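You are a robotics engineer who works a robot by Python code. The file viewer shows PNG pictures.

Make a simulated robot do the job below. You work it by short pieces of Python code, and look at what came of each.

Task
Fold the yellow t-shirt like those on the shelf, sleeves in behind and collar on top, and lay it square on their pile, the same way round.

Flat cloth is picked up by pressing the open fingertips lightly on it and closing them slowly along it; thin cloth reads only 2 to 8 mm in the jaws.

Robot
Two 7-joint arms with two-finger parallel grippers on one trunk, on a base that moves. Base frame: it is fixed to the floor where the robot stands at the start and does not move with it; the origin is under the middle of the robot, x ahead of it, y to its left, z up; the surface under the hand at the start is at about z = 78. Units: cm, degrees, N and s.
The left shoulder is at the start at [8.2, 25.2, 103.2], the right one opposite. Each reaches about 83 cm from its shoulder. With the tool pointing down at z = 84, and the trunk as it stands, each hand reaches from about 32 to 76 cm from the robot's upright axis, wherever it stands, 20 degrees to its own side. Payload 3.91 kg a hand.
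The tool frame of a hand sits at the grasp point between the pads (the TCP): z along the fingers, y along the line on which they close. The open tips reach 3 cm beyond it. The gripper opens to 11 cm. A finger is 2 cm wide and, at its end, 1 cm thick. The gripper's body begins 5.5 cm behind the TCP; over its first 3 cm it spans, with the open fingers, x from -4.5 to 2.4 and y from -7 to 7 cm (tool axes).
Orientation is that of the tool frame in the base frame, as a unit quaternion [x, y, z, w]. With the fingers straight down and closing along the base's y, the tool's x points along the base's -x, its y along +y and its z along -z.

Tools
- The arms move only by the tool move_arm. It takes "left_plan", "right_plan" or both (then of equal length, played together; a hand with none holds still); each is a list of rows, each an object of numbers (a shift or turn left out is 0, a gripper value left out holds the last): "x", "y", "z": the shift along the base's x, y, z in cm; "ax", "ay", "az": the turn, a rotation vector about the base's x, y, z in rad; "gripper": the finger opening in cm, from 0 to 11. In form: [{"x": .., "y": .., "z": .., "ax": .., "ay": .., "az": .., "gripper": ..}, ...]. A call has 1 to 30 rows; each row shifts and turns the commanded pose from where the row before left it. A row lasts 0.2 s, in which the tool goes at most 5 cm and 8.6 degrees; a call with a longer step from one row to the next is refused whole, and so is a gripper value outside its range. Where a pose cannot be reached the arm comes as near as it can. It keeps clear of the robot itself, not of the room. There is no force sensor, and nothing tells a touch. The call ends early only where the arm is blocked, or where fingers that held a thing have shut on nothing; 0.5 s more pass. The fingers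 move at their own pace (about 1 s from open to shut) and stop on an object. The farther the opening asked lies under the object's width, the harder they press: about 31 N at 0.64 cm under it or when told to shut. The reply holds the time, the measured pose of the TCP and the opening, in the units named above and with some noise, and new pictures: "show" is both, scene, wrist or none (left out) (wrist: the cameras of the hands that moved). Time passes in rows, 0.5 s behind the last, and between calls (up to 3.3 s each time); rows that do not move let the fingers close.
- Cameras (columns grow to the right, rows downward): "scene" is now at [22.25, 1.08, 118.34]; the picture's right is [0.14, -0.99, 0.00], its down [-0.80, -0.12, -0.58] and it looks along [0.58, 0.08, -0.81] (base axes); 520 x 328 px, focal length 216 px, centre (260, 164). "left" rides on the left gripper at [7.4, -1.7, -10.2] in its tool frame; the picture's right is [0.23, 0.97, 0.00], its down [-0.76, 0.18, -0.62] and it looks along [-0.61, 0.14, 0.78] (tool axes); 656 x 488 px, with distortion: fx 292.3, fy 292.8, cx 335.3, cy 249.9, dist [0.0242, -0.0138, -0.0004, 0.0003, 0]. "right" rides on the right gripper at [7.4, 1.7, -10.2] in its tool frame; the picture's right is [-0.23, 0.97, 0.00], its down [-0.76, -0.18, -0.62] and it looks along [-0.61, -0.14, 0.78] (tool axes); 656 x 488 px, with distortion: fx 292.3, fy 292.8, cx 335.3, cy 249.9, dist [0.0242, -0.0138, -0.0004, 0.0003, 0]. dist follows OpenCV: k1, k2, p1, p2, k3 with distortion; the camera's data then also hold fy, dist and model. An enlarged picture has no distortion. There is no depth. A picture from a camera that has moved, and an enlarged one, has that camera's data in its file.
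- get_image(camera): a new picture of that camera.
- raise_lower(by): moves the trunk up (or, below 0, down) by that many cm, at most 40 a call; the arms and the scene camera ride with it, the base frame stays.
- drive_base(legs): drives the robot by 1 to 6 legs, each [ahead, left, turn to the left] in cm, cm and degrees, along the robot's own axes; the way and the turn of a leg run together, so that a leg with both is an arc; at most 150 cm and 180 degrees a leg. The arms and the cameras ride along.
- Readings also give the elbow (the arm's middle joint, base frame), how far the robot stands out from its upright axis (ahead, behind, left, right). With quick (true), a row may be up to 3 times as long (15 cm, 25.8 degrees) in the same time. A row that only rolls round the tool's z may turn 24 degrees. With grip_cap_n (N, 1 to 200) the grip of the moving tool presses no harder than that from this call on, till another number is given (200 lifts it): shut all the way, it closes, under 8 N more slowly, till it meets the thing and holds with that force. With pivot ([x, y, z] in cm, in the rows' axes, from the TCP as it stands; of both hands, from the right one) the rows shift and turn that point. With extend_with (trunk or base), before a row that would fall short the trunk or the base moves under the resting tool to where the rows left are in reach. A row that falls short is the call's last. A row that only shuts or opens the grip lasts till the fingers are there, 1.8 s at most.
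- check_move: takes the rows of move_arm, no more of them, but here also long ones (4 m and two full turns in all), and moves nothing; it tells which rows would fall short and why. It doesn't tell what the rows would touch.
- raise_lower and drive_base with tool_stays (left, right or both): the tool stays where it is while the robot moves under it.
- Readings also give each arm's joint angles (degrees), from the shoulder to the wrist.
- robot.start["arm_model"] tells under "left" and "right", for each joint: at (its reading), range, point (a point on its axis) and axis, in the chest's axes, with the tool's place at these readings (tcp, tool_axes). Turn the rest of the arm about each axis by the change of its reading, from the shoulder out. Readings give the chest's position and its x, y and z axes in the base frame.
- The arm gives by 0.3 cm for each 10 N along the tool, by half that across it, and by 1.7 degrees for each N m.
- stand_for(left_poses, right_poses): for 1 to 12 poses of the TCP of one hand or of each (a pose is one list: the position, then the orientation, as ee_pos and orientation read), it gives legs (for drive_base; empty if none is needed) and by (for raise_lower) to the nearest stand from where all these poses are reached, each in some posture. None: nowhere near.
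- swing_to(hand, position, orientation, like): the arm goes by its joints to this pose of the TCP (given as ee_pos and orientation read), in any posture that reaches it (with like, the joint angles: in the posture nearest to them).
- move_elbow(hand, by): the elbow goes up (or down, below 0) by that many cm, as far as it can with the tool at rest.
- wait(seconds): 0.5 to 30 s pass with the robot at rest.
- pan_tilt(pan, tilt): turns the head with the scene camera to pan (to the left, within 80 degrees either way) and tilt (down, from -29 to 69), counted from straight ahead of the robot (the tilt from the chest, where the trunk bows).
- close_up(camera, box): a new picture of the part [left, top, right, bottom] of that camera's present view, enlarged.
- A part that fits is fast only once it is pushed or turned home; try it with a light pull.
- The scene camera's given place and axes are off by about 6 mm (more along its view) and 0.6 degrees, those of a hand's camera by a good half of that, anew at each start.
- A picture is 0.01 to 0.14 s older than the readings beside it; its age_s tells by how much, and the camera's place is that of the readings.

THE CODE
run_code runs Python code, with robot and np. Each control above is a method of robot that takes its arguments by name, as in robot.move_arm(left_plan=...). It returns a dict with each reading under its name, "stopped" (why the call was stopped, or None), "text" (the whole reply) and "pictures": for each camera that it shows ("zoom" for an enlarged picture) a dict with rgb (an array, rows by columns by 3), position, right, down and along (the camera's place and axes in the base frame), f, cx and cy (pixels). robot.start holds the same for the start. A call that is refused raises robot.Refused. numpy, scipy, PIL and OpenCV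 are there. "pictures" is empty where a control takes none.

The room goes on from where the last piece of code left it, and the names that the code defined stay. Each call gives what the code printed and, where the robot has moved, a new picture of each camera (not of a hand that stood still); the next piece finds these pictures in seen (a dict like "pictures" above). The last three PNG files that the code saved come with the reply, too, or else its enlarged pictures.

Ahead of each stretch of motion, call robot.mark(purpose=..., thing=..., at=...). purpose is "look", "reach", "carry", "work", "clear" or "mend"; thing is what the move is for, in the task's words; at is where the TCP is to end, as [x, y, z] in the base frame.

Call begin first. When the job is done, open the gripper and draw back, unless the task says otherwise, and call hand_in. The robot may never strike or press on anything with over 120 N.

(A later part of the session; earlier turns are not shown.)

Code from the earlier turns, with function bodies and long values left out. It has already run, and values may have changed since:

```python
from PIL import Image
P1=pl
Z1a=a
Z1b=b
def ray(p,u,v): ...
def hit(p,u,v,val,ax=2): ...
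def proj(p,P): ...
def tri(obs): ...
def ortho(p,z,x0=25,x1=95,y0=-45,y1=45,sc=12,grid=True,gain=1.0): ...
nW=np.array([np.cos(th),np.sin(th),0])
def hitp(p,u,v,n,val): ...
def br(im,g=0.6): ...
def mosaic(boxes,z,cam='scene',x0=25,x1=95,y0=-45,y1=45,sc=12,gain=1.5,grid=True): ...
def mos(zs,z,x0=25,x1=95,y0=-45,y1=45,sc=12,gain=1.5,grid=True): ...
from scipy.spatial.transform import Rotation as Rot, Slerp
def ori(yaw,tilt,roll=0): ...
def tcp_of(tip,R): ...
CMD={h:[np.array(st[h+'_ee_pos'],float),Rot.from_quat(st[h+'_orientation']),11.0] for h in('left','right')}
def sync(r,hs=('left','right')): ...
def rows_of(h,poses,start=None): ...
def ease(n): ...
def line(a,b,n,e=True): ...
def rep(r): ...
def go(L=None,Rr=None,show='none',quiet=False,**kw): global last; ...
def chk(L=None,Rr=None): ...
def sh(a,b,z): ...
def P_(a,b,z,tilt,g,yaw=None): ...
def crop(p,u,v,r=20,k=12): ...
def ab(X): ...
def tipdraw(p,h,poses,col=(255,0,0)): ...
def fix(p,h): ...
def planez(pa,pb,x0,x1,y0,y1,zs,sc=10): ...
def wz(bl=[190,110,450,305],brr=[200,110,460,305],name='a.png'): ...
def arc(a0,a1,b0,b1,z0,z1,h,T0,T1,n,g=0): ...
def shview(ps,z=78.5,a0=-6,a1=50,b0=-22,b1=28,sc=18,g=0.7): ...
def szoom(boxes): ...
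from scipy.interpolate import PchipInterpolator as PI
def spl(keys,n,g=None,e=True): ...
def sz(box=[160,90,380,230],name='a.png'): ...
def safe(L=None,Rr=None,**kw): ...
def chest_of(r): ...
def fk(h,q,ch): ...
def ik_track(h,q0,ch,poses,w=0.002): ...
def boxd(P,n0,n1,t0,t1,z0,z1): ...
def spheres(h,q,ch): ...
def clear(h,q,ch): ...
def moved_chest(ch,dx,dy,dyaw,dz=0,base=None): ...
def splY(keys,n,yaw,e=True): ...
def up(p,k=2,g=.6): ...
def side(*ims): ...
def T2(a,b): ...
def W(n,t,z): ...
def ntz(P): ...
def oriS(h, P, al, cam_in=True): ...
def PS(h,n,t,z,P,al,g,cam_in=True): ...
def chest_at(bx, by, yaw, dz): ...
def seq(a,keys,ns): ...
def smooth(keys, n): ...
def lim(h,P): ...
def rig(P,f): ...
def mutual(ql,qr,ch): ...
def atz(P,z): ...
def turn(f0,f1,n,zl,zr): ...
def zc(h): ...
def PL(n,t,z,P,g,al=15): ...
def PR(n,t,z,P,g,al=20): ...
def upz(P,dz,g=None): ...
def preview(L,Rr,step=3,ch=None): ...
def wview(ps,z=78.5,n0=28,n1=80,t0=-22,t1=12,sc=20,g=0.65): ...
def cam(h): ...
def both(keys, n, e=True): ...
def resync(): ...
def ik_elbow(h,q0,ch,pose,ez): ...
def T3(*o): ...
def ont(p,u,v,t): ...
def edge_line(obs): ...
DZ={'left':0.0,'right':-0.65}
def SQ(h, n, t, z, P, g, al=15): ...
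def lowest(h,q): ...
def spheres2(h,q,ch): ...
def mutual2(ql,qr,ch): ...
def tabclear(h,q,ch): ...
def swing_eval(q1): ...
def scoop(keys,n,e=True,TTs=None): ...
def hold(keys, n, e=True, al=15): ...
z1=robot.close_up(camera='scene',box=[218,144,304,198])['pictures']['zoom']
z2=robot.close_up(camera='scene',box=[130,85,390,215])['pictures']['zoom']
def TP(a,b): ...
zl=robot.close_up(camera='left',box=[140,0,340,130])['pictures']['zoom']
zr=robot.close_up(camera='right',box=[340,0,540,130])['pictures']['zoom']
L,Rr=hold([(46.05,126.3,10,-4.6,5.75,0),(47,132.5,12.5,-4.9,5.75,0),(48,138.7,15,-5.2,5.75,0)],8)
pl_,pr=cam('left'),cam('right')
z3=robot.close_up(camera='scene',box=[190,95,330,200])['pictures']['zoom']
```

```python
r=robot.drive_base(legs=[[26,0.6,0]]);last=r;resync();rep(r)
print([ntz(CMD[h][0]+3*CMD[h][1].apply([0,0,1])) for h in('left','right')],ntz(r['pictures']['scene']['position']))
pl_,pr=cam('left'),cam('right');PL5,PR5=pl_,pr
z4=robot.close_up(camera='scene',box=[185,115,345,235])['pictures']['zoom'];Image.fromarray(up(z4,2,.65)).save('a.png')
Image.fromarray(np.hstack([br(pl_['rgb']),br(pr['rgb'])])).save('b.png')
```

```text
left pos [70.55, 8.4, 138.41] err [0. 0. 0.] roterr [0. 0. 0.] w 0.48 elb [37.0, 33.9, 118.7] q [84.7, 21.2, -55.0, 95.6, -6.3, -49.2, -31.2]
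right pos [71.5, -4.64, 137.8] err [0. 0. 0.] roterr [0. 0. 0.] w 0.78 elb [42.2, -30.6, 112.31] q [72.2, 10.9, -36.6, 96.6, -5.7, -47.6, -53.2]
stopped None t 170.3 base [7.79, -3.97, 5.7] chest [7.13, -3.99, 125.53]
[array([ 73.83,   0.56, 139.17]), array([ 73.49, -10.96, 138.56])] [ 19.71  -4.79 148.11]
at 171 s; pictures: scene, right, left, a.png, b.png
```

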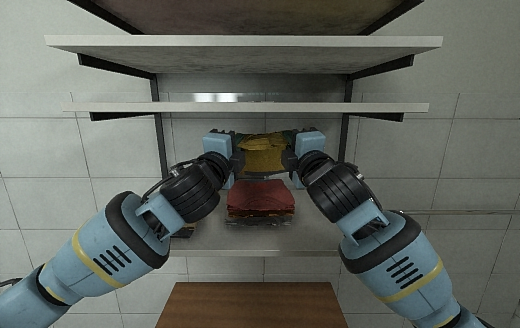

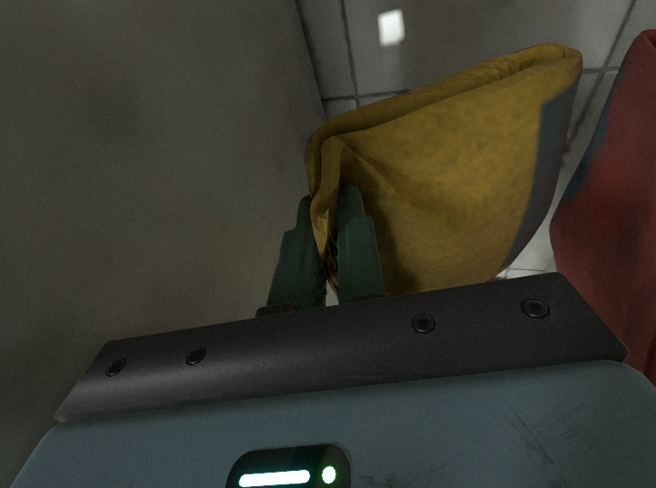

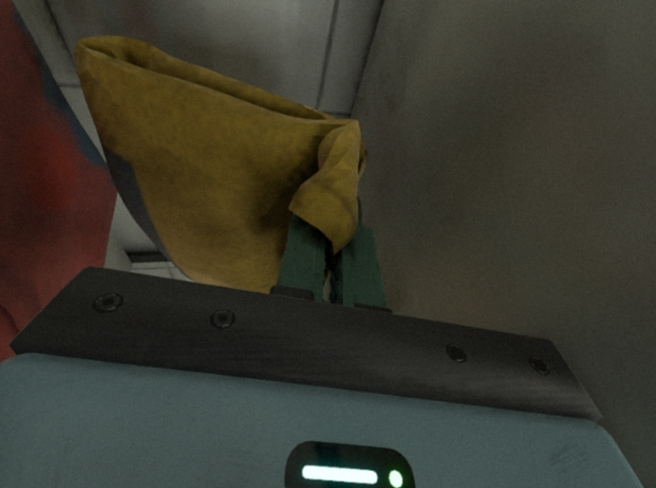

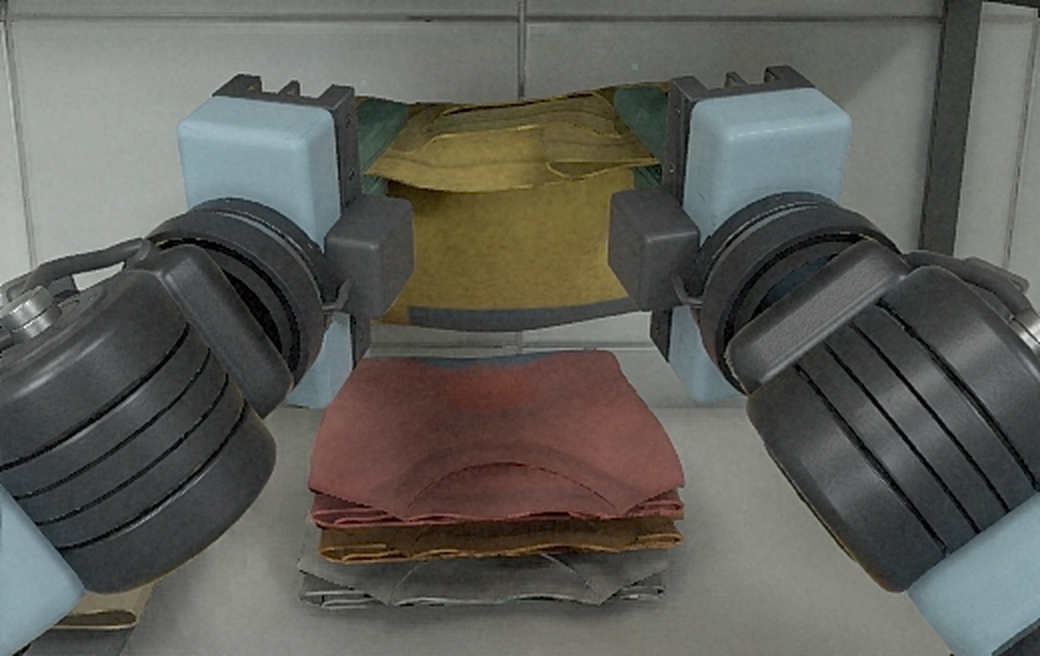

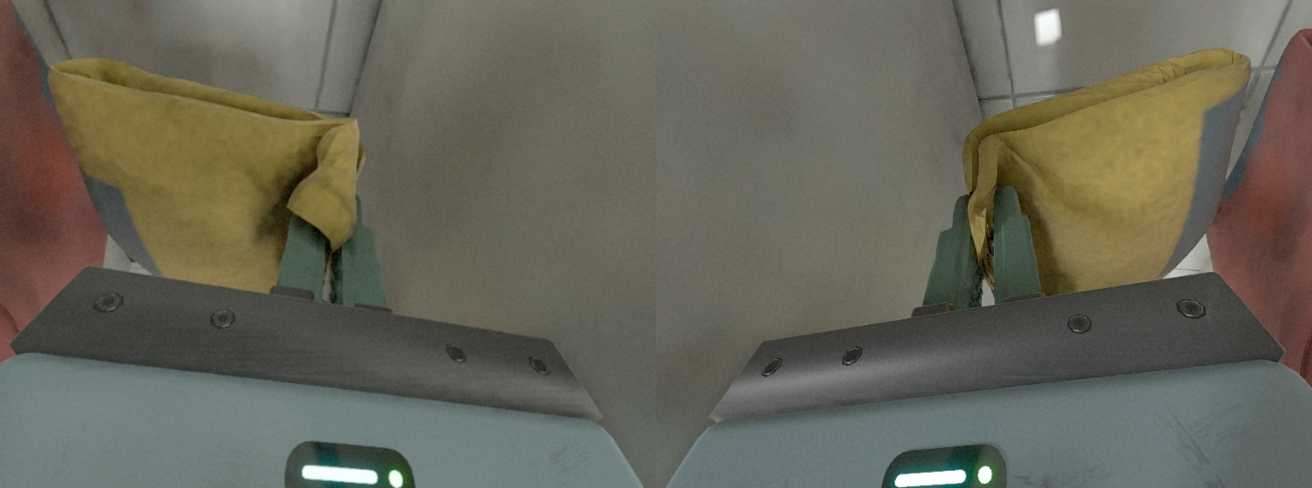

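```python
z5=robot.close_up(camera='scene',box=[218,172,304,228])['pictures']['zoom'];Image.fromarray(up(z5,2,.6)).save('a.png')
for nm,p4,p1,pa in(('hem L',(312,516),(241,366),(123,240)),('hem R',(682,509),(795,360),(904,245)),('collar L',(406,514),(380,361),(327,210)),('collar R',(619,515),(697,363),(782,222)),('sh L',(309,487),(236,327),(120,190)),('sh R',(684,485),(800,332),(901,210))):
    print(nm,T3((z4,p4[0]/2,p4[1]/2),(z1,p1[0]/2,p1[1]/2),(Z1a,pa[0]/2,pa[1]/2)),T3((z4,p4[0]/2,p4[1]/2),(Z1a,pa[0]/2,pa[1]/2)))
print('back',edge_line([(z4,400/2,357/2),(Z1a,210/2,150/2)]),edge_line([(z4,590/2,351/2),(Z1a,640/2,152/2)]))
print('back R corner',T3((pr,645,33),(z4,610/2,353/2)),'back L',T3((pr,553,228),(z4,360/2,361/2)))
print('back R from left cam',T3((pl_,114,185),(z4,610/2,353/2)))
print('fingers in scene',ntz(hitp(z4,405/2,108/2,nW,73.5)),ntz(hitp(z4,614/2,96/2,nW,73.5)))
for h,s_ in(('left',-1),('right',1)):
    R=CMD[h][1];tip=CMD[h][0]+R.apply([-1,0,3]);print(h,'inner corner model',ntz(tip))
```

```text
hem L (array([ 66.9 ,   2.85, 123.24]), array([0.05, 0.14, 0.1 ])) (array([ 66.87,   2.9 , 123.21]), array([0.03, 0.03]))
hem R (array([ 67.76, -13.72, 123.09]), array([0.11, 0.14, 0.11])) (array([ 67.66, -13.69, 123.05]), array([0.08, 0.08]))
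collar L (array([ 65.7 ,  -1.39, 123.9 ]), array([0.02, 0.05, 0.03])) (array([ 65.69,  -1.37, 123.91]), array([0., 0.]))
collar R (array([ 66.  , -10.68, 123.68]), array([0.09, 0.06, 0.1 ])) (array([ 65.96, -10.66, 123.66]), array([0.09, 0.09]))
sh L (array([ 67.66,   3.02, 124.25]), array([0.05, 0.1 , 0.05])) (array([ 67.64,   3.07, 124.23]), array([0., 0.]))
sh R (array([ 68.73, -13.93, 123.75]), array([0.09, 0.06, 0.06])) (array([ 68.65, -13.9 , 123.74]), array([0.07, 0.07]))
back (array([ 83.11, 124.63]), array([-0., -0.])) (array([ 84.29, 124.54]), array([0., 0.]))
back R corner (array([ 84.72, -12.26, 123.66]), array([0.58, 0.58])) back L (array([ 83.55,   2.33, 123.56]), array([0.64, 0.64]))
back R from left cam (array([ 88.43, -12.53, 123.05]), array([0.15, 0.15]))
fingers in scene [ 73.5   -1.16 140.26] [ 73.5  -10.67 140.8 ]
left inner corner model [ 73.57  -0.41 139.1 ]
right inner corner model [ 73.24  -9.99 138.49]
at 173 s; pictures: a.png
```

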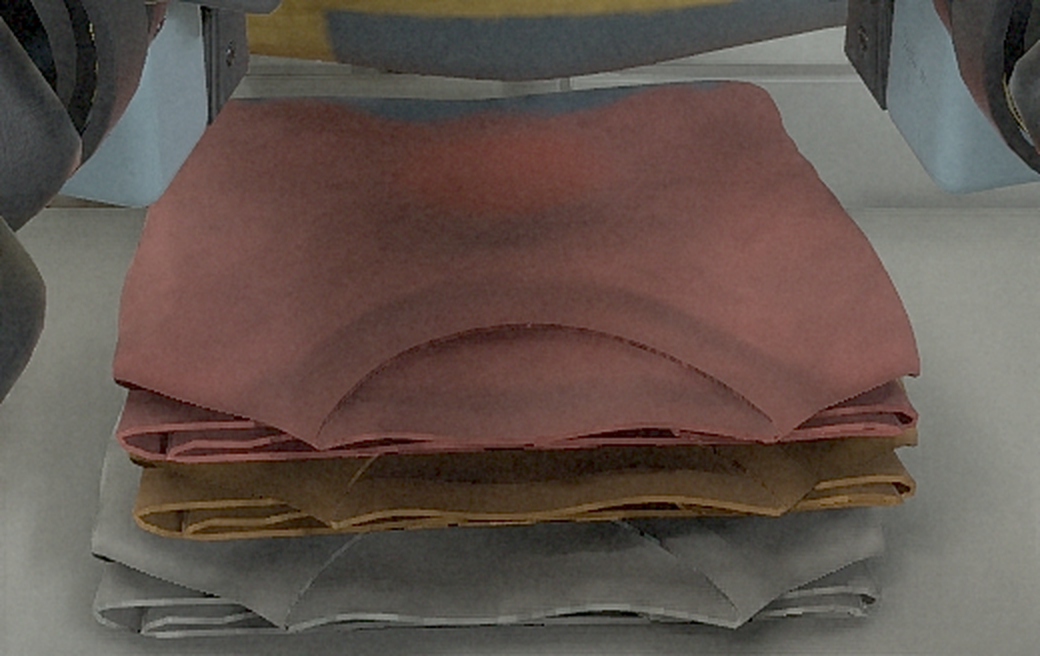

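```python
DZ['right']=-0.85
def hold2(keys,n,e=True,al=15):
    # keys: n, z, pitch, centre t, half spacing, grip, yaw
    K=np.array(keys,float);f=PI(np.linspace(0,1,len(K)),K,axis=0);ts=ease(n) if e else np.arange(1,n+1)/n
    out=[[],[]]
    for x in ts:
        k=f(x);Rz=Rot.from_euler('z',k[6],degrees=True);c0=W(k[0],k[3],0)
        for i,(h,s_) in enumerate((('left',1),('right',-1))):
            p,R,g=SQ(h,k[0],k[3]+s_*k[4],k[1],k[2],max(0,k[5]),al);out[i].append((c0+Rz.apply(p-c0),Rz*R,g))
    return out
L1,R1=hold2([(73.8,138.9,15,-5.2,5.76,0,0),(81.3,138.3,15,-4.1,5.76,0,2.7)],9)
L2,R2=hold2([(81.3,138.3,15,-4.1,5.76,0,2.7),(81.0,136.4,15,-4.1,5.76,0,2.7),(78.4,134.4,10,-4.25,5.76,0,2.7)],8)
L=L1+[L1[-1]]*2+L2;Rr=R1+[R1[-1]]*2+R2
print(lim('left',L),lim('right',Rr));preview(L,Rr,3)
r=safe(L,Rr)
pl_,pr=cam('left'),cam('right')
z4=robot.close_up(camera='scene',box=[195,130,335,230])['pictures']['zoom'];Image.fromarray(up(z4,2,.65)).save('a.png')
Image.fromarray(np.hstack([br(pl_['rgb']),br(pr['rgb'])])).save('b.png')
```

```text
(np.float64(1.07), np.float64(1.63)) (np.float64(1.16), np.float64(1.63))
0 [ 85.  21. -55.  95.  -6. -50. -31.] 0.0 2.6 upper 7 | [ 72.  11. -37.  96.  -5. -46. -53.] 0.0 3.5 upper 8 | 7.8
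3 [ 86.  19. -55.  88.  -8. -46. -31.] 0.0 2.8 upper 7 | [ 74.  10. -37.  88.  -4. -41. -53.] 0.0 3.7 upper 8 | 7.8
6 [ 87.  17. -55.  80.  -9. -41. -30.] 0.0 3.1 upper 7 | [ 77.   8. -37.  78.  -3. -34. -53.] 0.0 3.9 upper 8 | 7.8
9 [ 87.  16. -55.  77. -10. -39. -29.] 0.0 3.2 upper 7 | [ 79.   7. -38.  74.  -3. -31. -53.] 0.0 4.0 shelf 3 | 7.8
12 [ 86.  16. -55.  77. -11. -39. -29.] 0.0 3.9 upper 7 | [ 78.   7. -37.  75.  -3. -30. -53.] 0.0 3.6 shelf 3 | 7.8
15 [ 84.  17. -55.  80. -12. -41. -28.] 0.0 4.7 shelf 3 | [ 75.   8. -37.  78.  -5. -31. -53.] 0.0 3.2 shelf 3 | 7.8
18 [ 83.  19. -56.  87.  -6. -48. -30.] 0.0 6.0 shelf 3 | [ 73.  10. -38.  85.  -1. -39. -53.] 0.0 4.5 shelf 3 | 7.8
left pos [74.74, 9.61, 134.02] err [ 0.13  0.01 -0.12] roterr [ 0.1 -0.2 -0.1] w 0.48 elb [37.29, 32.5, 117.49] q [82.7, 18.6, -54.9, 87.1, -6.8, -47.1, -31.3]
right pos [76.4, -3.36, 133.22] err [ 0.07  0.   -0.07] roterr [-0.  -0.1  0. ] w 0.78 elb [42.49, -30.2, 112.71] q [73.3, 10.4, -38.7, 85.0, -0.6, -39.2, -53.1]
stopped None t 177.6 base [7.8, -3.97, 5.7] chest [7.21, -3.99, 125.54]
at 178 s; pictures: scene, right, left, a.png, b.png
```

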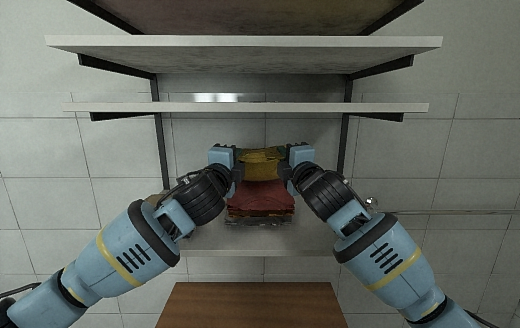

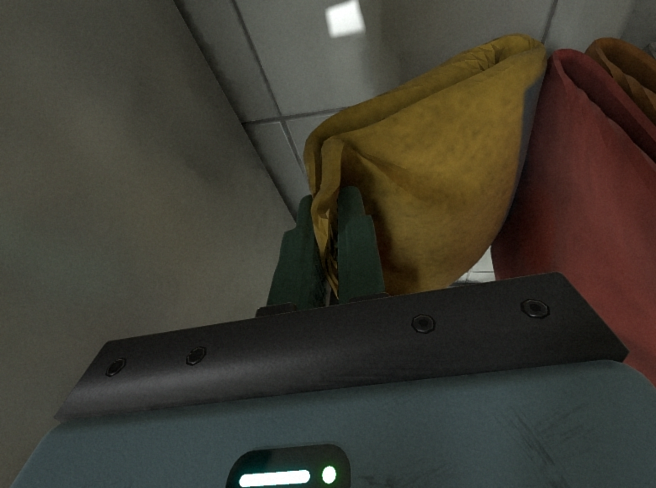

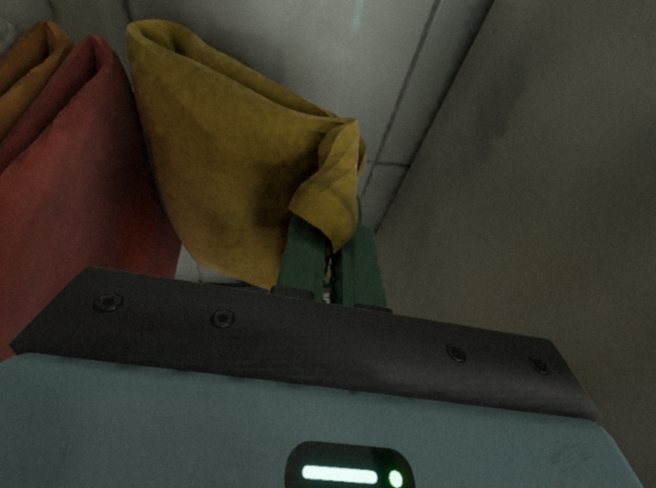

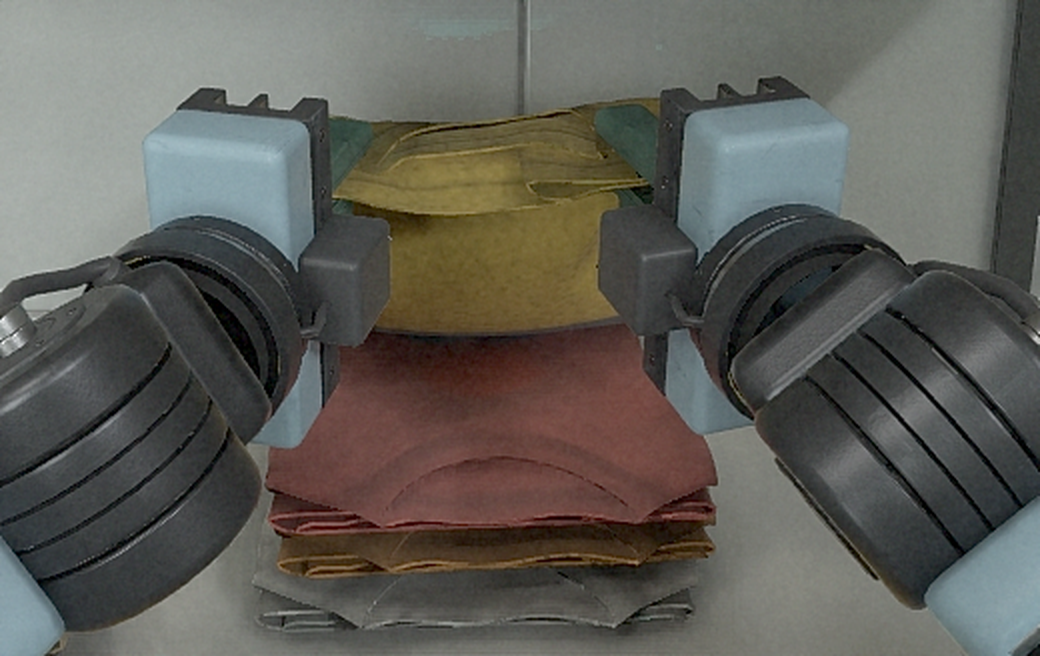

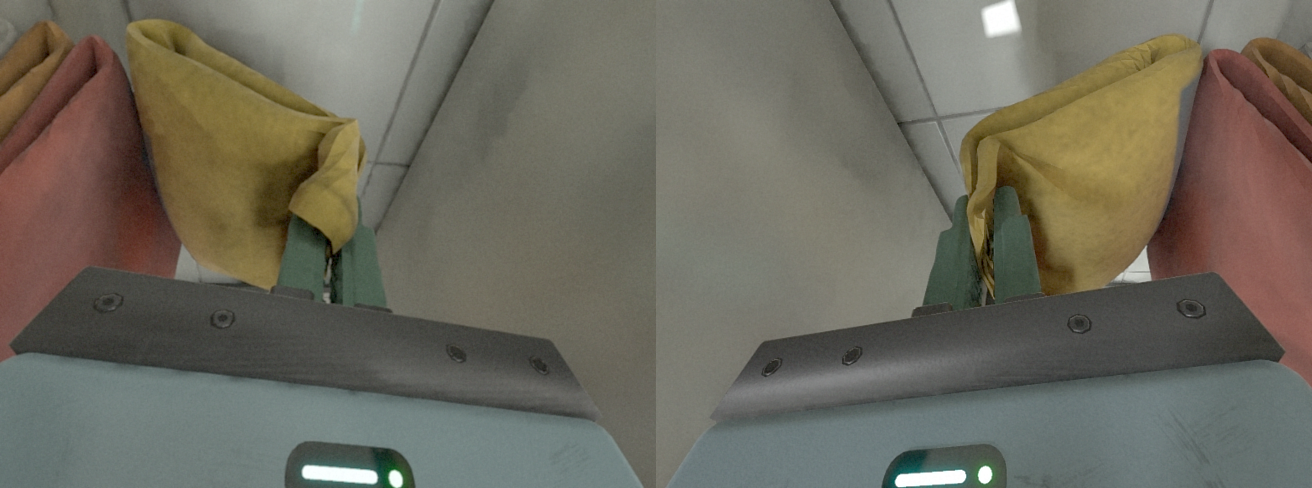

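```python
L,Rr=hold2([(78.4,134.4,10,-4.25,5.76,0,2.7),(74.7,131.0,-2,-4.45,5.76,0,2.7),(71.7,127.2,-13,-4.65,5.76,0,2.7)],11)
print(lim('left',L),lim('right',Rr));preview(L,Rr,3)
r=safe(L,Rr)
pl_,pr=cam('left'),cam('right')
z4=robot.close_up(camera='scene',box=[195,140,335,235])['pictures']['zoom'];Image.fromarray(up(z4,2,.65)).save('a.png')
a,b=wz([130,0,470,255],[200,0,540,255],name='b.png')
```

```text
(np.float64(1.07), np.float64(2.76)) (np.float64(1.07), np.float64(2.76))
0 [ 83.  19. -55.  89.  -5. -49. -32.] 0.0 5.9 shelf 8 | [ 73.  11. -39.  86.   0. -41. -53.] 0.0 4.8 shelf 3 | 7.8
3 [ 83.  21. -55.  94.   2. -57. -34.] 0.0 5.4 shelf 8 | [ 72.  13. -39.  93.   6. -51. -54.] 0.0 4.5 shelf 7 | 7.8
6 [ 82.  22. -55. 100.  10. -66. -35.] 0.0 4.5 shelf 8 | [ 71.  14. -40.  98.  11. -61. -54.] 0.0 3.7 shelf 7 | 7.8
9 [ 82.  22. -55. 102.  15. -71. -35.] 0.0 3.7 shelf 8 | [ 71.  15. -39. 101.  15. -68. -53.] 0.0 2.8 shelf 7 | 7.8
10 [ 82.  22. -55. 103.  15. -72. -35.] 0.0 3.6 shelf 8 | [ 71.  15. -39. 102.  15. -69. -53.] 0.0 2.7 shelf 7 | 7.8
left pos [68.22, 8.49, 128.07] err [ 0.11 -0.07 -0.03] roterr [ 0.1 -0.1  0.1] w 0.45 elb [36.49, 34.41, 117.49] q [82.2, 22.2, -55.8, 102.3, 15.5, -71.6, -34.0]
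right pos [69.95, -4.41, 127.21] err [ 0.12 -0.   -0.04] roterr [ 0.3 -0.1  0. ] w 0.76 elb [41.71, -32.79, 111.62] q [70.5, 14.8, -39.7, 101.2, 15.4, -68.2, -52.6]
stopped None t 180.2 base [7.8, -3.97, 5.7] chest [7.13, -4.03, 125.58]
at 181 s; pictures: scene, right, left, a.png, b.png
```

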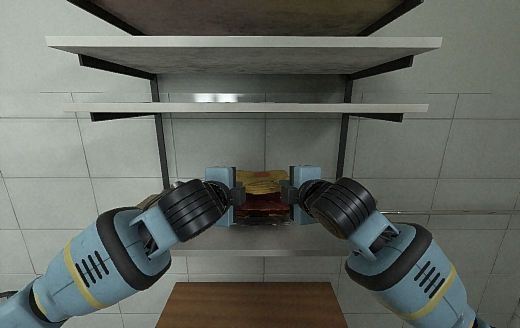

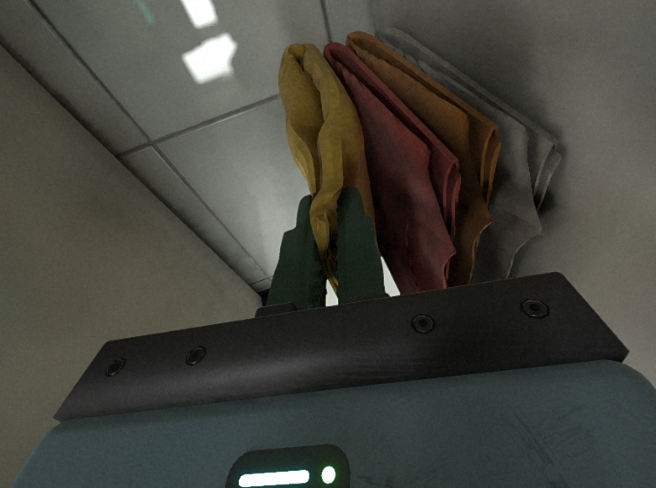

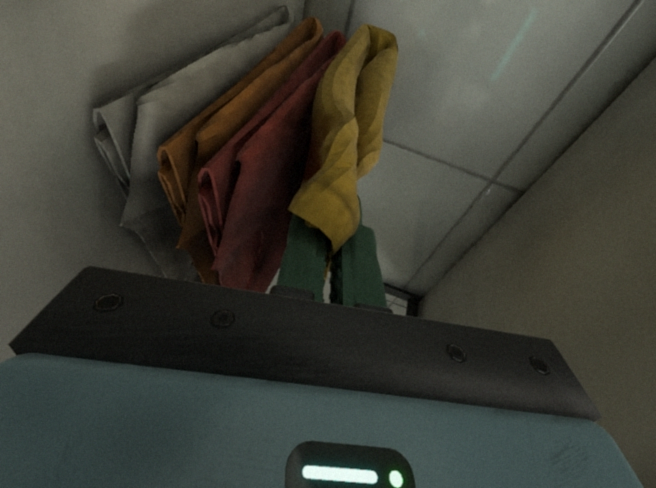

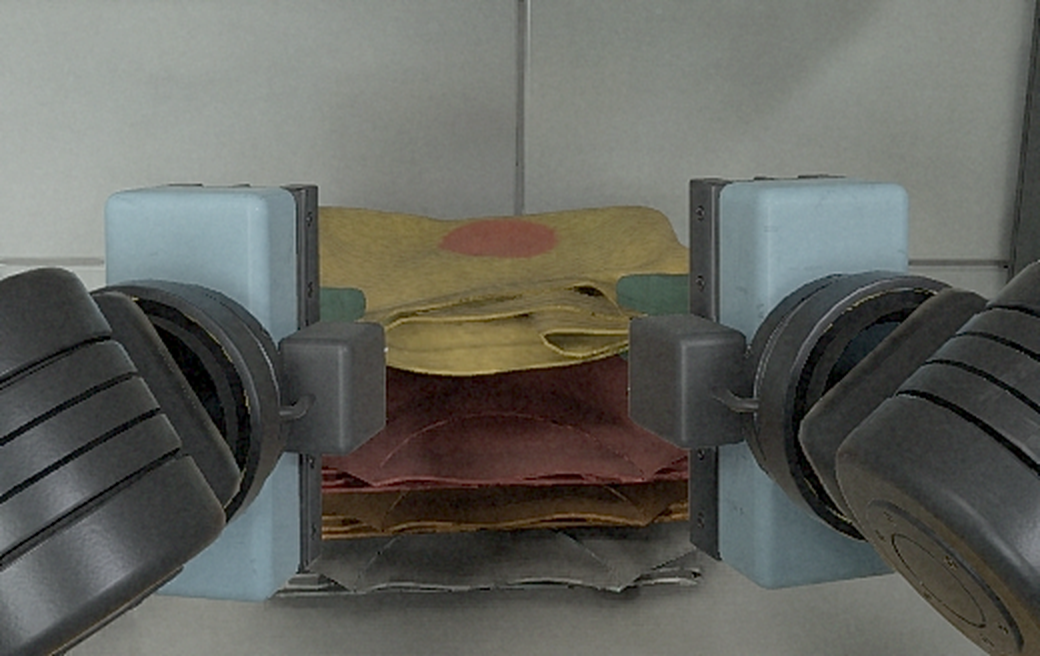

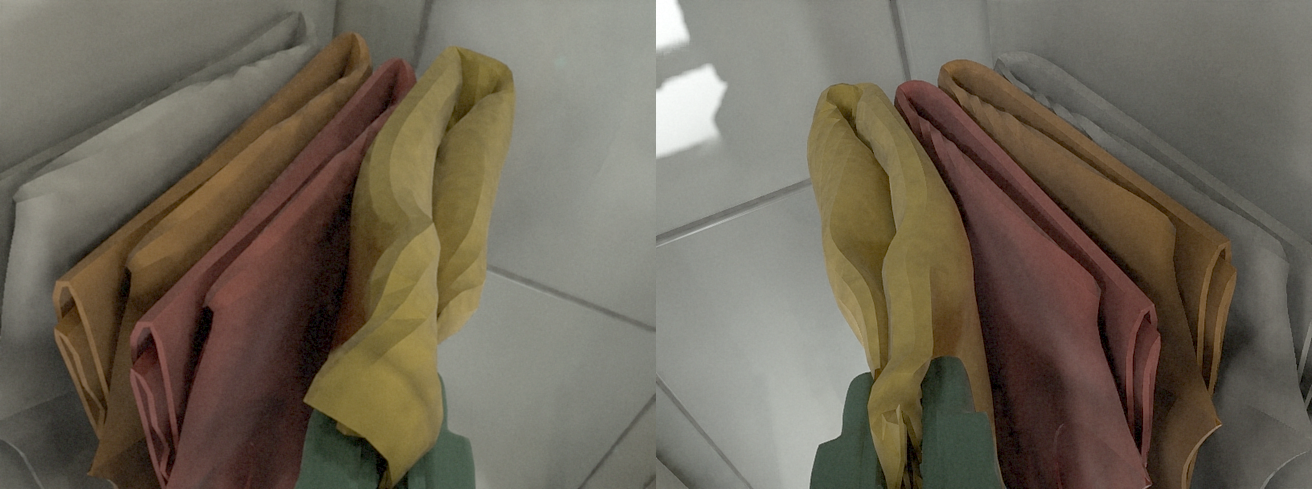

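```python
af=fix(a,'left');bf=fix(b,'right')
print('red hem L',T3((af,146,326),(z5,116/2,437/2)),'R',T3((bf,1153-656,312),(z5,916/2,418/2)))
print('red shoulder L',T3((af,207,303),(z5,114/2,378/2)),'R',T3((bf,1100-656,292),(z5,919/2,374/2)))
print('red collar R',T3((pr,455,252),(z5,777/2,441/2)))
print('red back R',T3((bf,902-656,88),(z5,768/2,92/2)),'red back L',ont(af,405,62,3.6))
print('yellow back R',T3((bf,822-656,92),(z4,662/2,212/2)),'L',[ont(af,505,62,t) for t in(4,5)],[ont(af,452,48,t) for t in(4,5)])
print('yellow hem mid',ntz(hit(z4,480/2,375/2,127.6)),'hem corner L',[ont(af,305,402,t) for t in(3.6,4.4)])
print('yellow side R',[ont(bf,900-656,240,t) for t in(-13,-14)])
print([ntz(CMD[h][0]+3*CMD[h][1].apply([0,0,1])) for h in('left','right')])
```

```text
red hem L (array([ 68.47,   3.21, 122.6 ]), array([0.2, 0.2])) R (array([ 68.52, -13.87, 122.4 ]), array([0.3, 0.3]))
red shoulder L (array([ 69.57,   3.4 , 123.38]), array([0.16, 0.16])) R (array([ 69.34, -14.02, 123.01]), array([0.31, 0.31]))
red collar R (array([ 66.95, -10.7 , 122.8 ]), array([0.21, 0.21]))
red back R (array([ 85.59, -12.22, 123.13]), array([0.71, 0.71])) red back L [ 89.21   3.6  122.63]
yellow back R (array([ 85.82, -13.11, 126.14]), array([0.85, 0.85])) L [array([ 93.15,   4.  , 126.52]), array([ 88.53,   5.  , 126.8 ])] [array([ 92.16,   4.  , 124.05]), array([ 87.68,   5.  , 124.67])]
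yellow hem mid [ 65.88  -4.91 127.6 ] hem corner L [array([ 67.72,   3.6 , 126.46]), array([ 66.93,   4.4 , 126.68])]
yellow side R [array([ 74.61, -13.  , 125.4 ]), array([ 73.05, -14.  , 125.59])]
[array([ 71.48,   1.11, 127.44]), array([ 71.83, -10.41, 126.59])]
at 181 s; pictures: none, as the robot has not moved
```

```python
print('trousers front top R',T3((z2,348/2,467/2),(Z1b,822/2,335/2)),'back',T3((z2,376/2,403/2),(Z1b,972/2,240/2)))
K0=(71.7,127.2,-13,-4.65,5.76,0,2.7);K1=(71.2,124.95,-18,-4.65,5.76,0,2.7)
L,Rr=hold2([K0,K1],5)
r=safe(L,Rr)
robot.mark(purpose='clear',thing='yellow t-shirt: let go on the pile',at=[float(x) for x in SQ('right',60,-17,129,-18,3)[0]])
L,Rr=hold2([(71.2,124.95,-18,-4.65,5.76,0.7,2.7),(71.2,124.95,-18,-4.65,5.76,3.2,2.7)],5,e=False)
r=safe(L,Rr)
pl_,pr=cam('left'),cam('right')
z4=robot.close_up(camera='scene',box=[195,140,335,235])['pictures']['zoom'];Image.fromarray(up(z4,2,.65)).save('a.png')
a,b=wz([130,20,470,275],[200,20,540,275],name='b.png')
```

```text
trousers front top R (array([ 63.06,   9.66, 120.77]), array([0.05, 0.05])) back (array([ 80.33,  10.09, 121.14]), array([0.12, 0.12]))
left pos [67.75, 8.46, 126.15] err [ 0.05 -0.06  0.07] roterr [ 0.1 -0.3 -0.1] w 0.45 elb [36.3, 34.4, 117.11] q [81.3, 22.3, -55.6, 102.5, 19.0, -73.6, -34.3]
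right pos [69.44, -4.43, 125.27] err [0.02 0.01 0.04] roterr [ 0.3 -0.4  0.2] w 0.76 elb [41.5, -32.9, 111.23] q [69.8, 15.0, -39.9, 101.5, 18.0, -71.3, -52.4]
stopped None t 182.9 base [7.8, -3.97, 5.7] chest [7.04, -4.01, 125.57]
left pos [68.06, 8.56, 127.42] err [-0.06 -0.02  0.05] roterr [-0.1 -0.  -0.2] w 3.19 elb [36.7, 34.21, 117.89] q [82.9, 21.9, -54.8, 101.2, 21.0, -73.9, -35.4]
right pos [69.94, -4.4, 126.46] err [ 0.11 -0.02 -0.06] roterr [ 0.  -0.   0.2] w 3.19 elb [42.01, -32.62, 112.19] q [71.9, 14.5, -39.5, 99.8, 19.5, -72.0, -53.3]
stopped None t 184.3 base [7.8, -3.97, 5.7] chest [7.06, -4.02, 125.56]
at 184 s; pictures: scene, right, left, a.png, b.png
```

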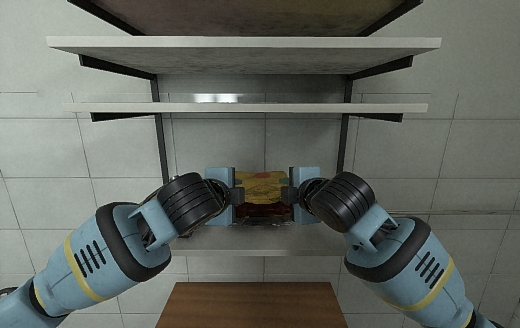

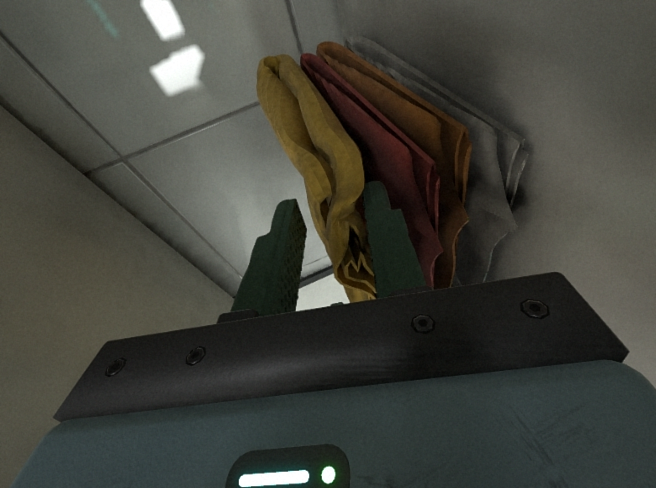

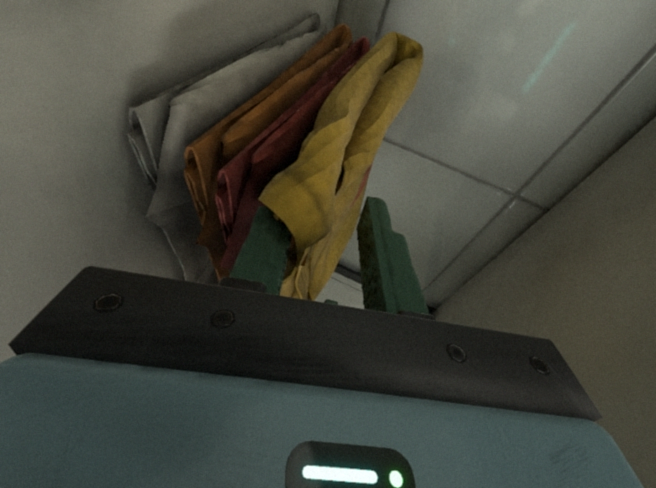

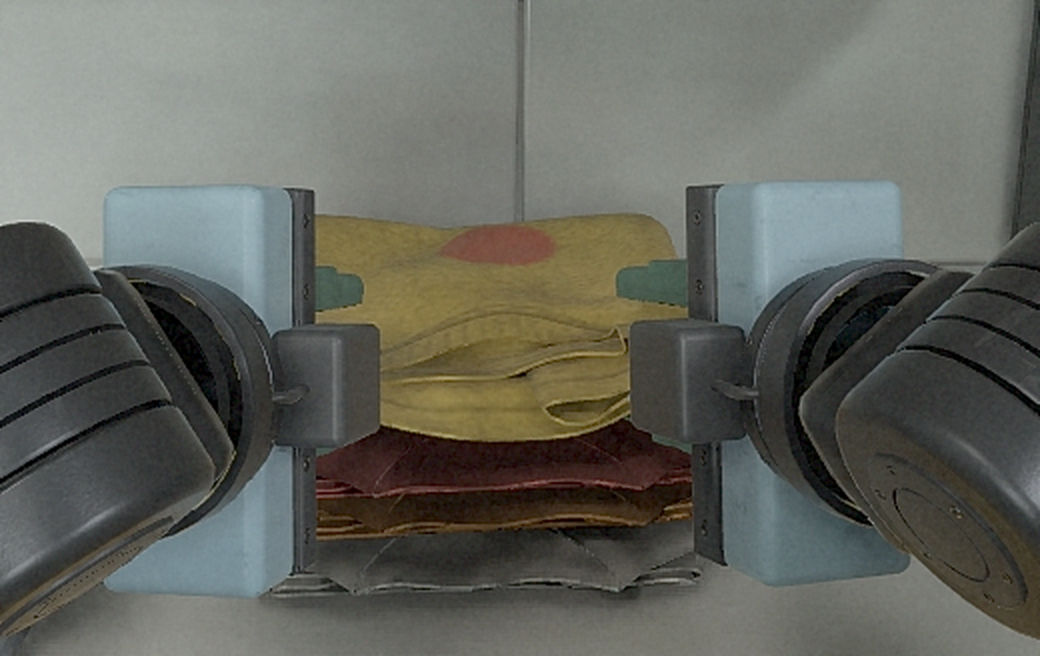

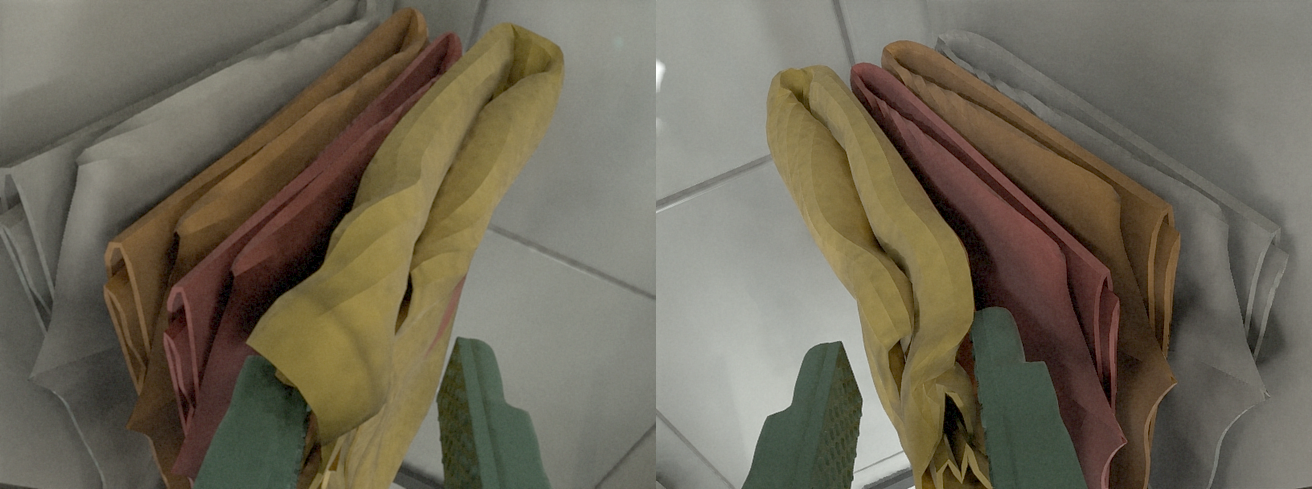

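```python
L,Rr=hold2([(71.2,124.95,-18,-4.65,5.76,3.2,2.7),(71.1,124.75,-16,-4.5,7.6,3.2,2.7)],7,e=False)
r=safe(L,Rr)
pl_,pr=cam('left'),cam('right')
z4=robot.close_up(camera='scene',box=[195,140,335,235])['pictures']['zoom'];Image.fromarray(up(z4,2,.65)).save('a.png')
a,b=wz([130,20,470,275],[200,20,540,275],name='b.png')
```

```text
left pos [67.67, 10.38, 127.28] err [ 0.02 -0.15  0.19] roterr [-0.  -0.5 -0.2] w 3.14 elb [35.6, 36.0, 117.2] q [81.0, 25.1, -54.2, 104.1, 19.4, -71.7, -35.3]
right pos [69.98, -5.98, 126.21] err [ 0.08  0.09 -0.03] roterr [0.2 0.2 0. ] w 3.19 elb [41.51, -33.91, 111.52] q [70.1, 16.8, -38.8, 101.8, 19.0, -70.0, -53.5]
stopped None t 186.6 base [7.8, -3.97, 5.6] chest [7.08, -4.06, 125.57]
at 187 s; pictures: scene, right, left, a.png, b.png
```

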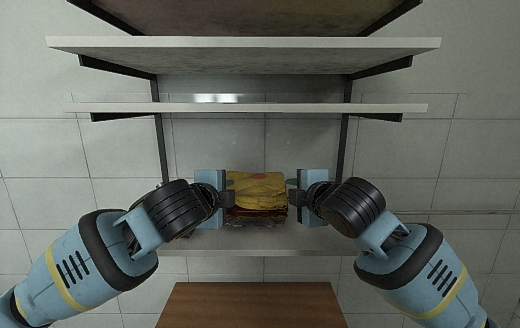

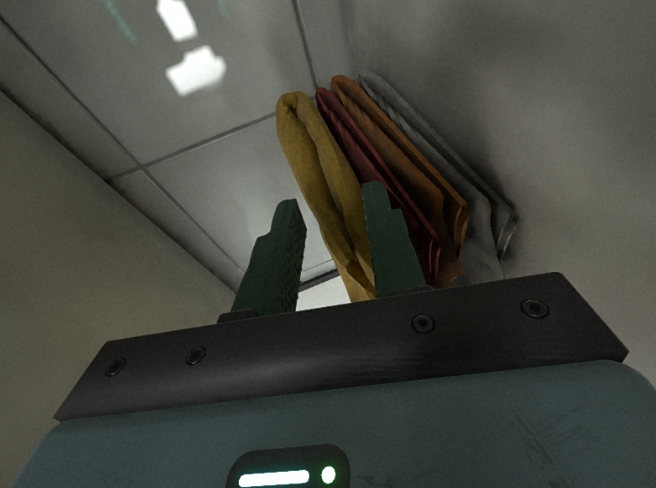

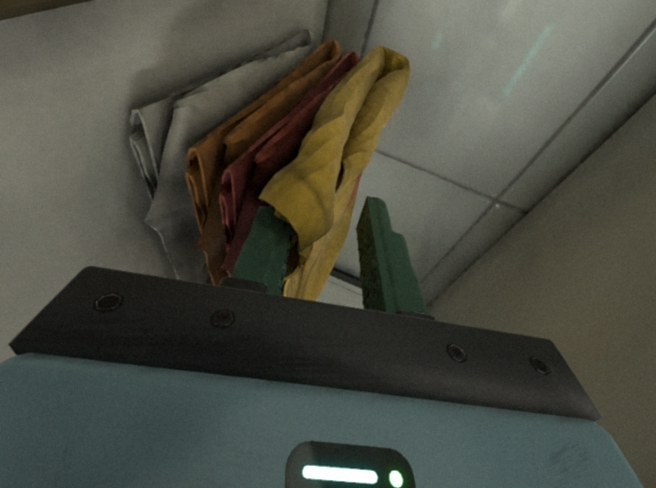

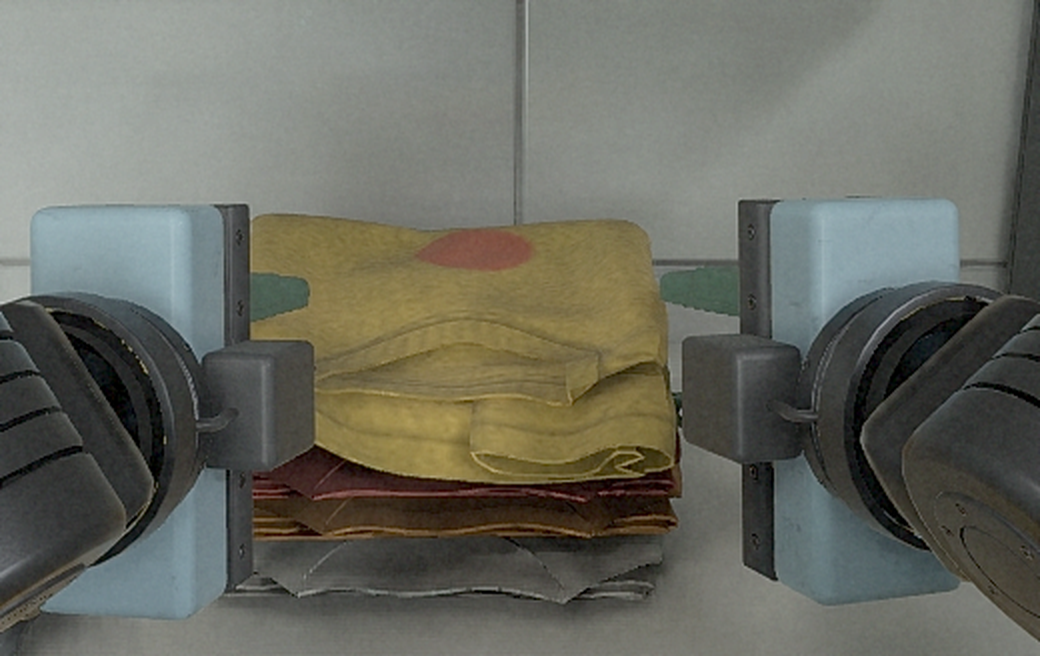

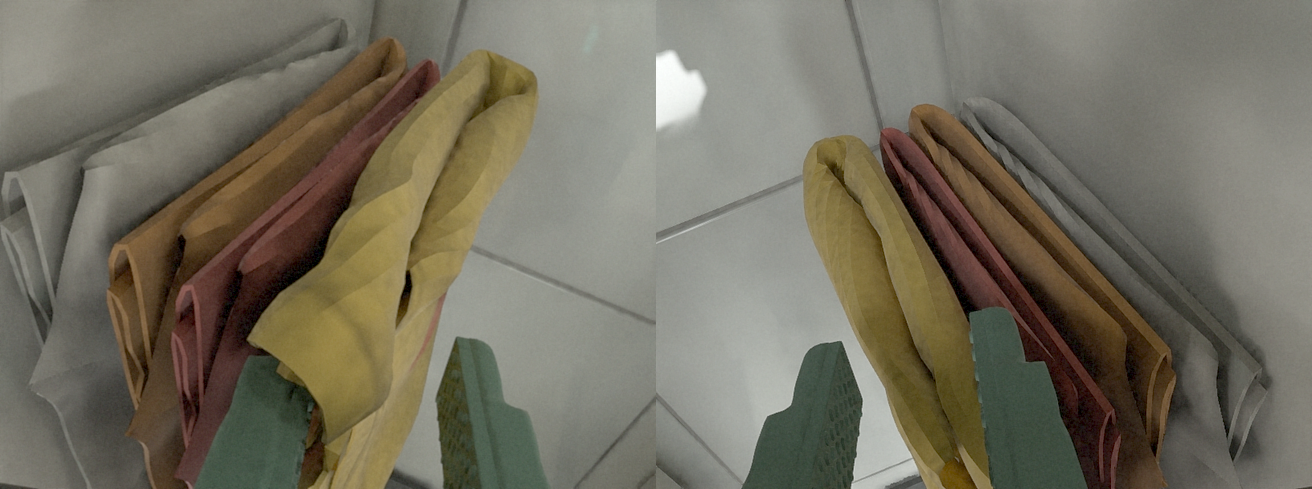

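```python
robot.mark(purpose='mend',thing='the pile: slide it back to its place',at=[float(x) for x in hold2([K1,K1],1)[0][0][0]])
L,_=hold2([(71.1,124.75,-16,-4.5,7.6,3.2,2.7),(71.2,124.85,-17,-4.65,5.66,3.2,2.7)],8)
_,Rr=hold2([(71.1,124.75,-16,-4.5,7.6,3.2,2.7),(71.1,125.6,-18,-4.5,10.2,2.4,2.7),(71.5,129.5,-22,-4.5,10.0,1.0,2.7)],8)
r=safe(L,Rr)
pl_,pr=cam('left'),cam('right')
z4=robot.close_up(camera='scene',box=[195,140,335,235])['pictures']['zoom'];Image.fromarray(up(z4,2,.65)).save('a.png')
```

```text
left pos [68.01, 8.74, 127.39] err [-0.08  0.26  0.16] roterr [-0.  -0.3  0.1] w 3.16 elb [36.6, 34.29, 117.61] q [82.5, 22.0, -54.8, 101.9, 19.3, -73.8, -35.0]
right pos [70.61, -8.44, 130.09] err [ 0.11 -0.01 -0.11] roterr [ 0.2  0.  -0.1] w 0.98 elb [42.91, -34.3, 115.1] q [77.0, 17.4, -35.1, 98.2, 28.8, -77.6, -57.0]
stopped None t 189.3 base [7.8, -3.97, 5.7] chest [7.14, -3.97, 125.53]
at 189 s; pictures: scene, right, left, a.png
```

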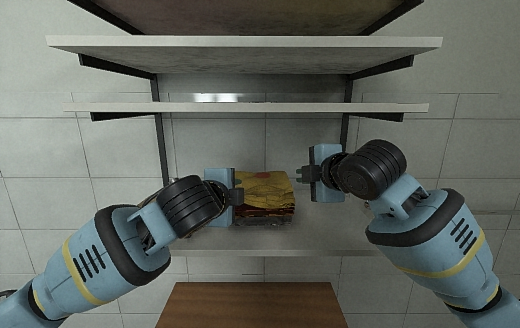

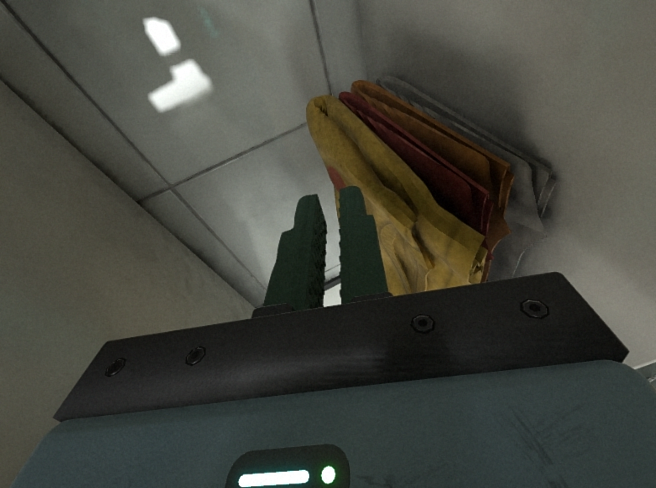

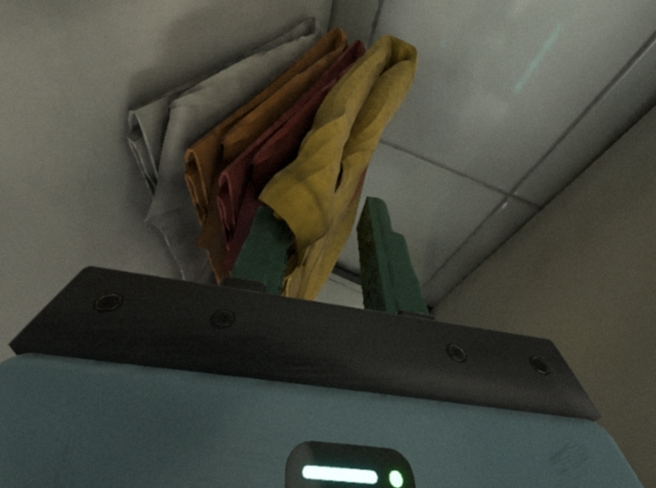

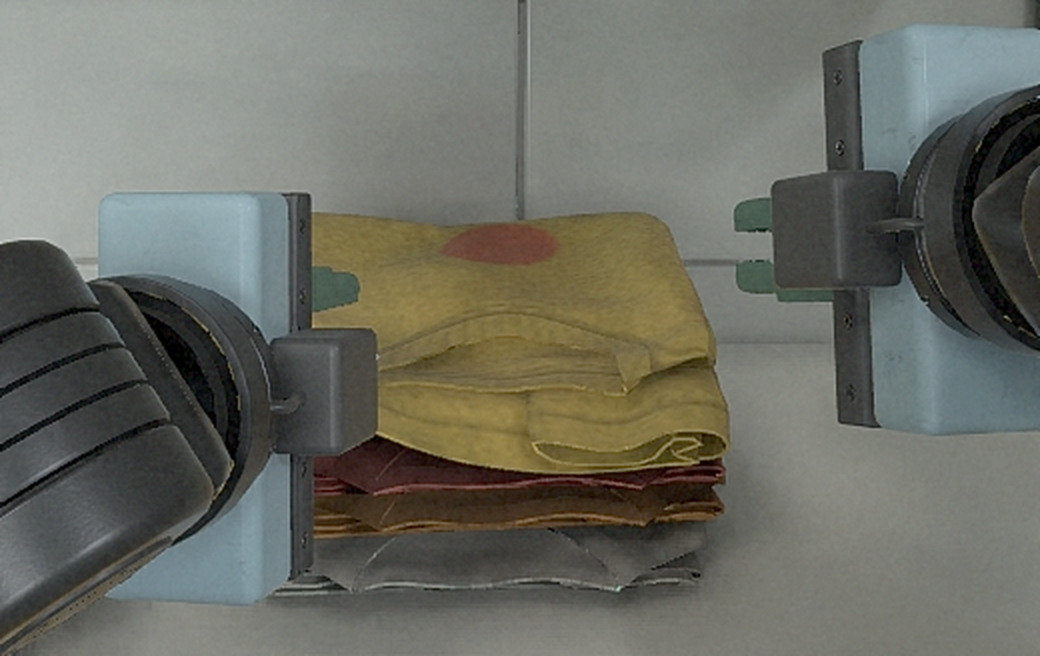

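```python
print(CMD)
print(last['text'][:1500])
z4=robot.close_up(camera='scene',box=[195,140,335,235])['pictures']['zoom'];Image.fromarray(up(z4,2,.65)).save('a.png')
Image.fromarray(robot.get_image(camera='left')['pictures']['left']['rgb']).save('l.png')
Image.fromarray(robot.get_image(camera='right')['pictures']['right']['rgb']).save('r.png')
```

```text
{'left': [array([ 68.09,   8.48, 127.23]), Rotation.from_matrix(array([[ 0.1 ,  0.29,  0.95],
                            [ 0.99,  0.04, -0.12],
                            [-0.08,  0.96, -0.28]])), np.float64(3.2)], 'right': [array([ 70.5 ,  -8.43, 130.2 ]), Rotation.from_matrix(array([[ 0.38, -0.37,  0.85],
                            [-0.92, -0.05,  0.39],
                            [-0.1 , -0.93, -0.36]])), np.float64(1.0)]}
clock: 189.3
left_ee_pos: [68.01, 8.74, 127.39]
left_orientation: [0.578, 0.552, 0.38, 0.466]
left_width: 3.16
left_joint angles: [82.5, 22.0, -54.8, 101.9, 19.3, -73.8, -35.0]
left_elbow: [36.6, 34.29, 117.61]
right_ee_pos: [70.61, -8.44, 130.09]
right_orientation: [0.669, -0.483, 0.28, -0.491]
right_width: 0.98
right_joint angles: [77.0, 17.4, -35.1, 98.2, 28.8, -77.6, -57.0]
right_elbow: [42.91, -34.3, 115.1]
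left joints allow a turn about the tool's z of: [220.0, -150.0]
right joints allow a turn about the tool's z of: [130.0, -200.0]
trunk travel left (down, up): [-50.5, 0.9]
robot x, y, heading: [7.8, -3.97, 5.7]
stands out: [65.0, 28.0, 43.0, 41.0]
chest position: [7.14, -3.97, 125.53]
chest axes: [[0.9822, 0.092, -0.1638], [-0.0933, 0.9956, -0.0003], [0.163, 0.0156, 0.9865]]
head pan, tilt: [0.0, 16.0]
at 189 s; pictures: a.png, l.png, r.png
```

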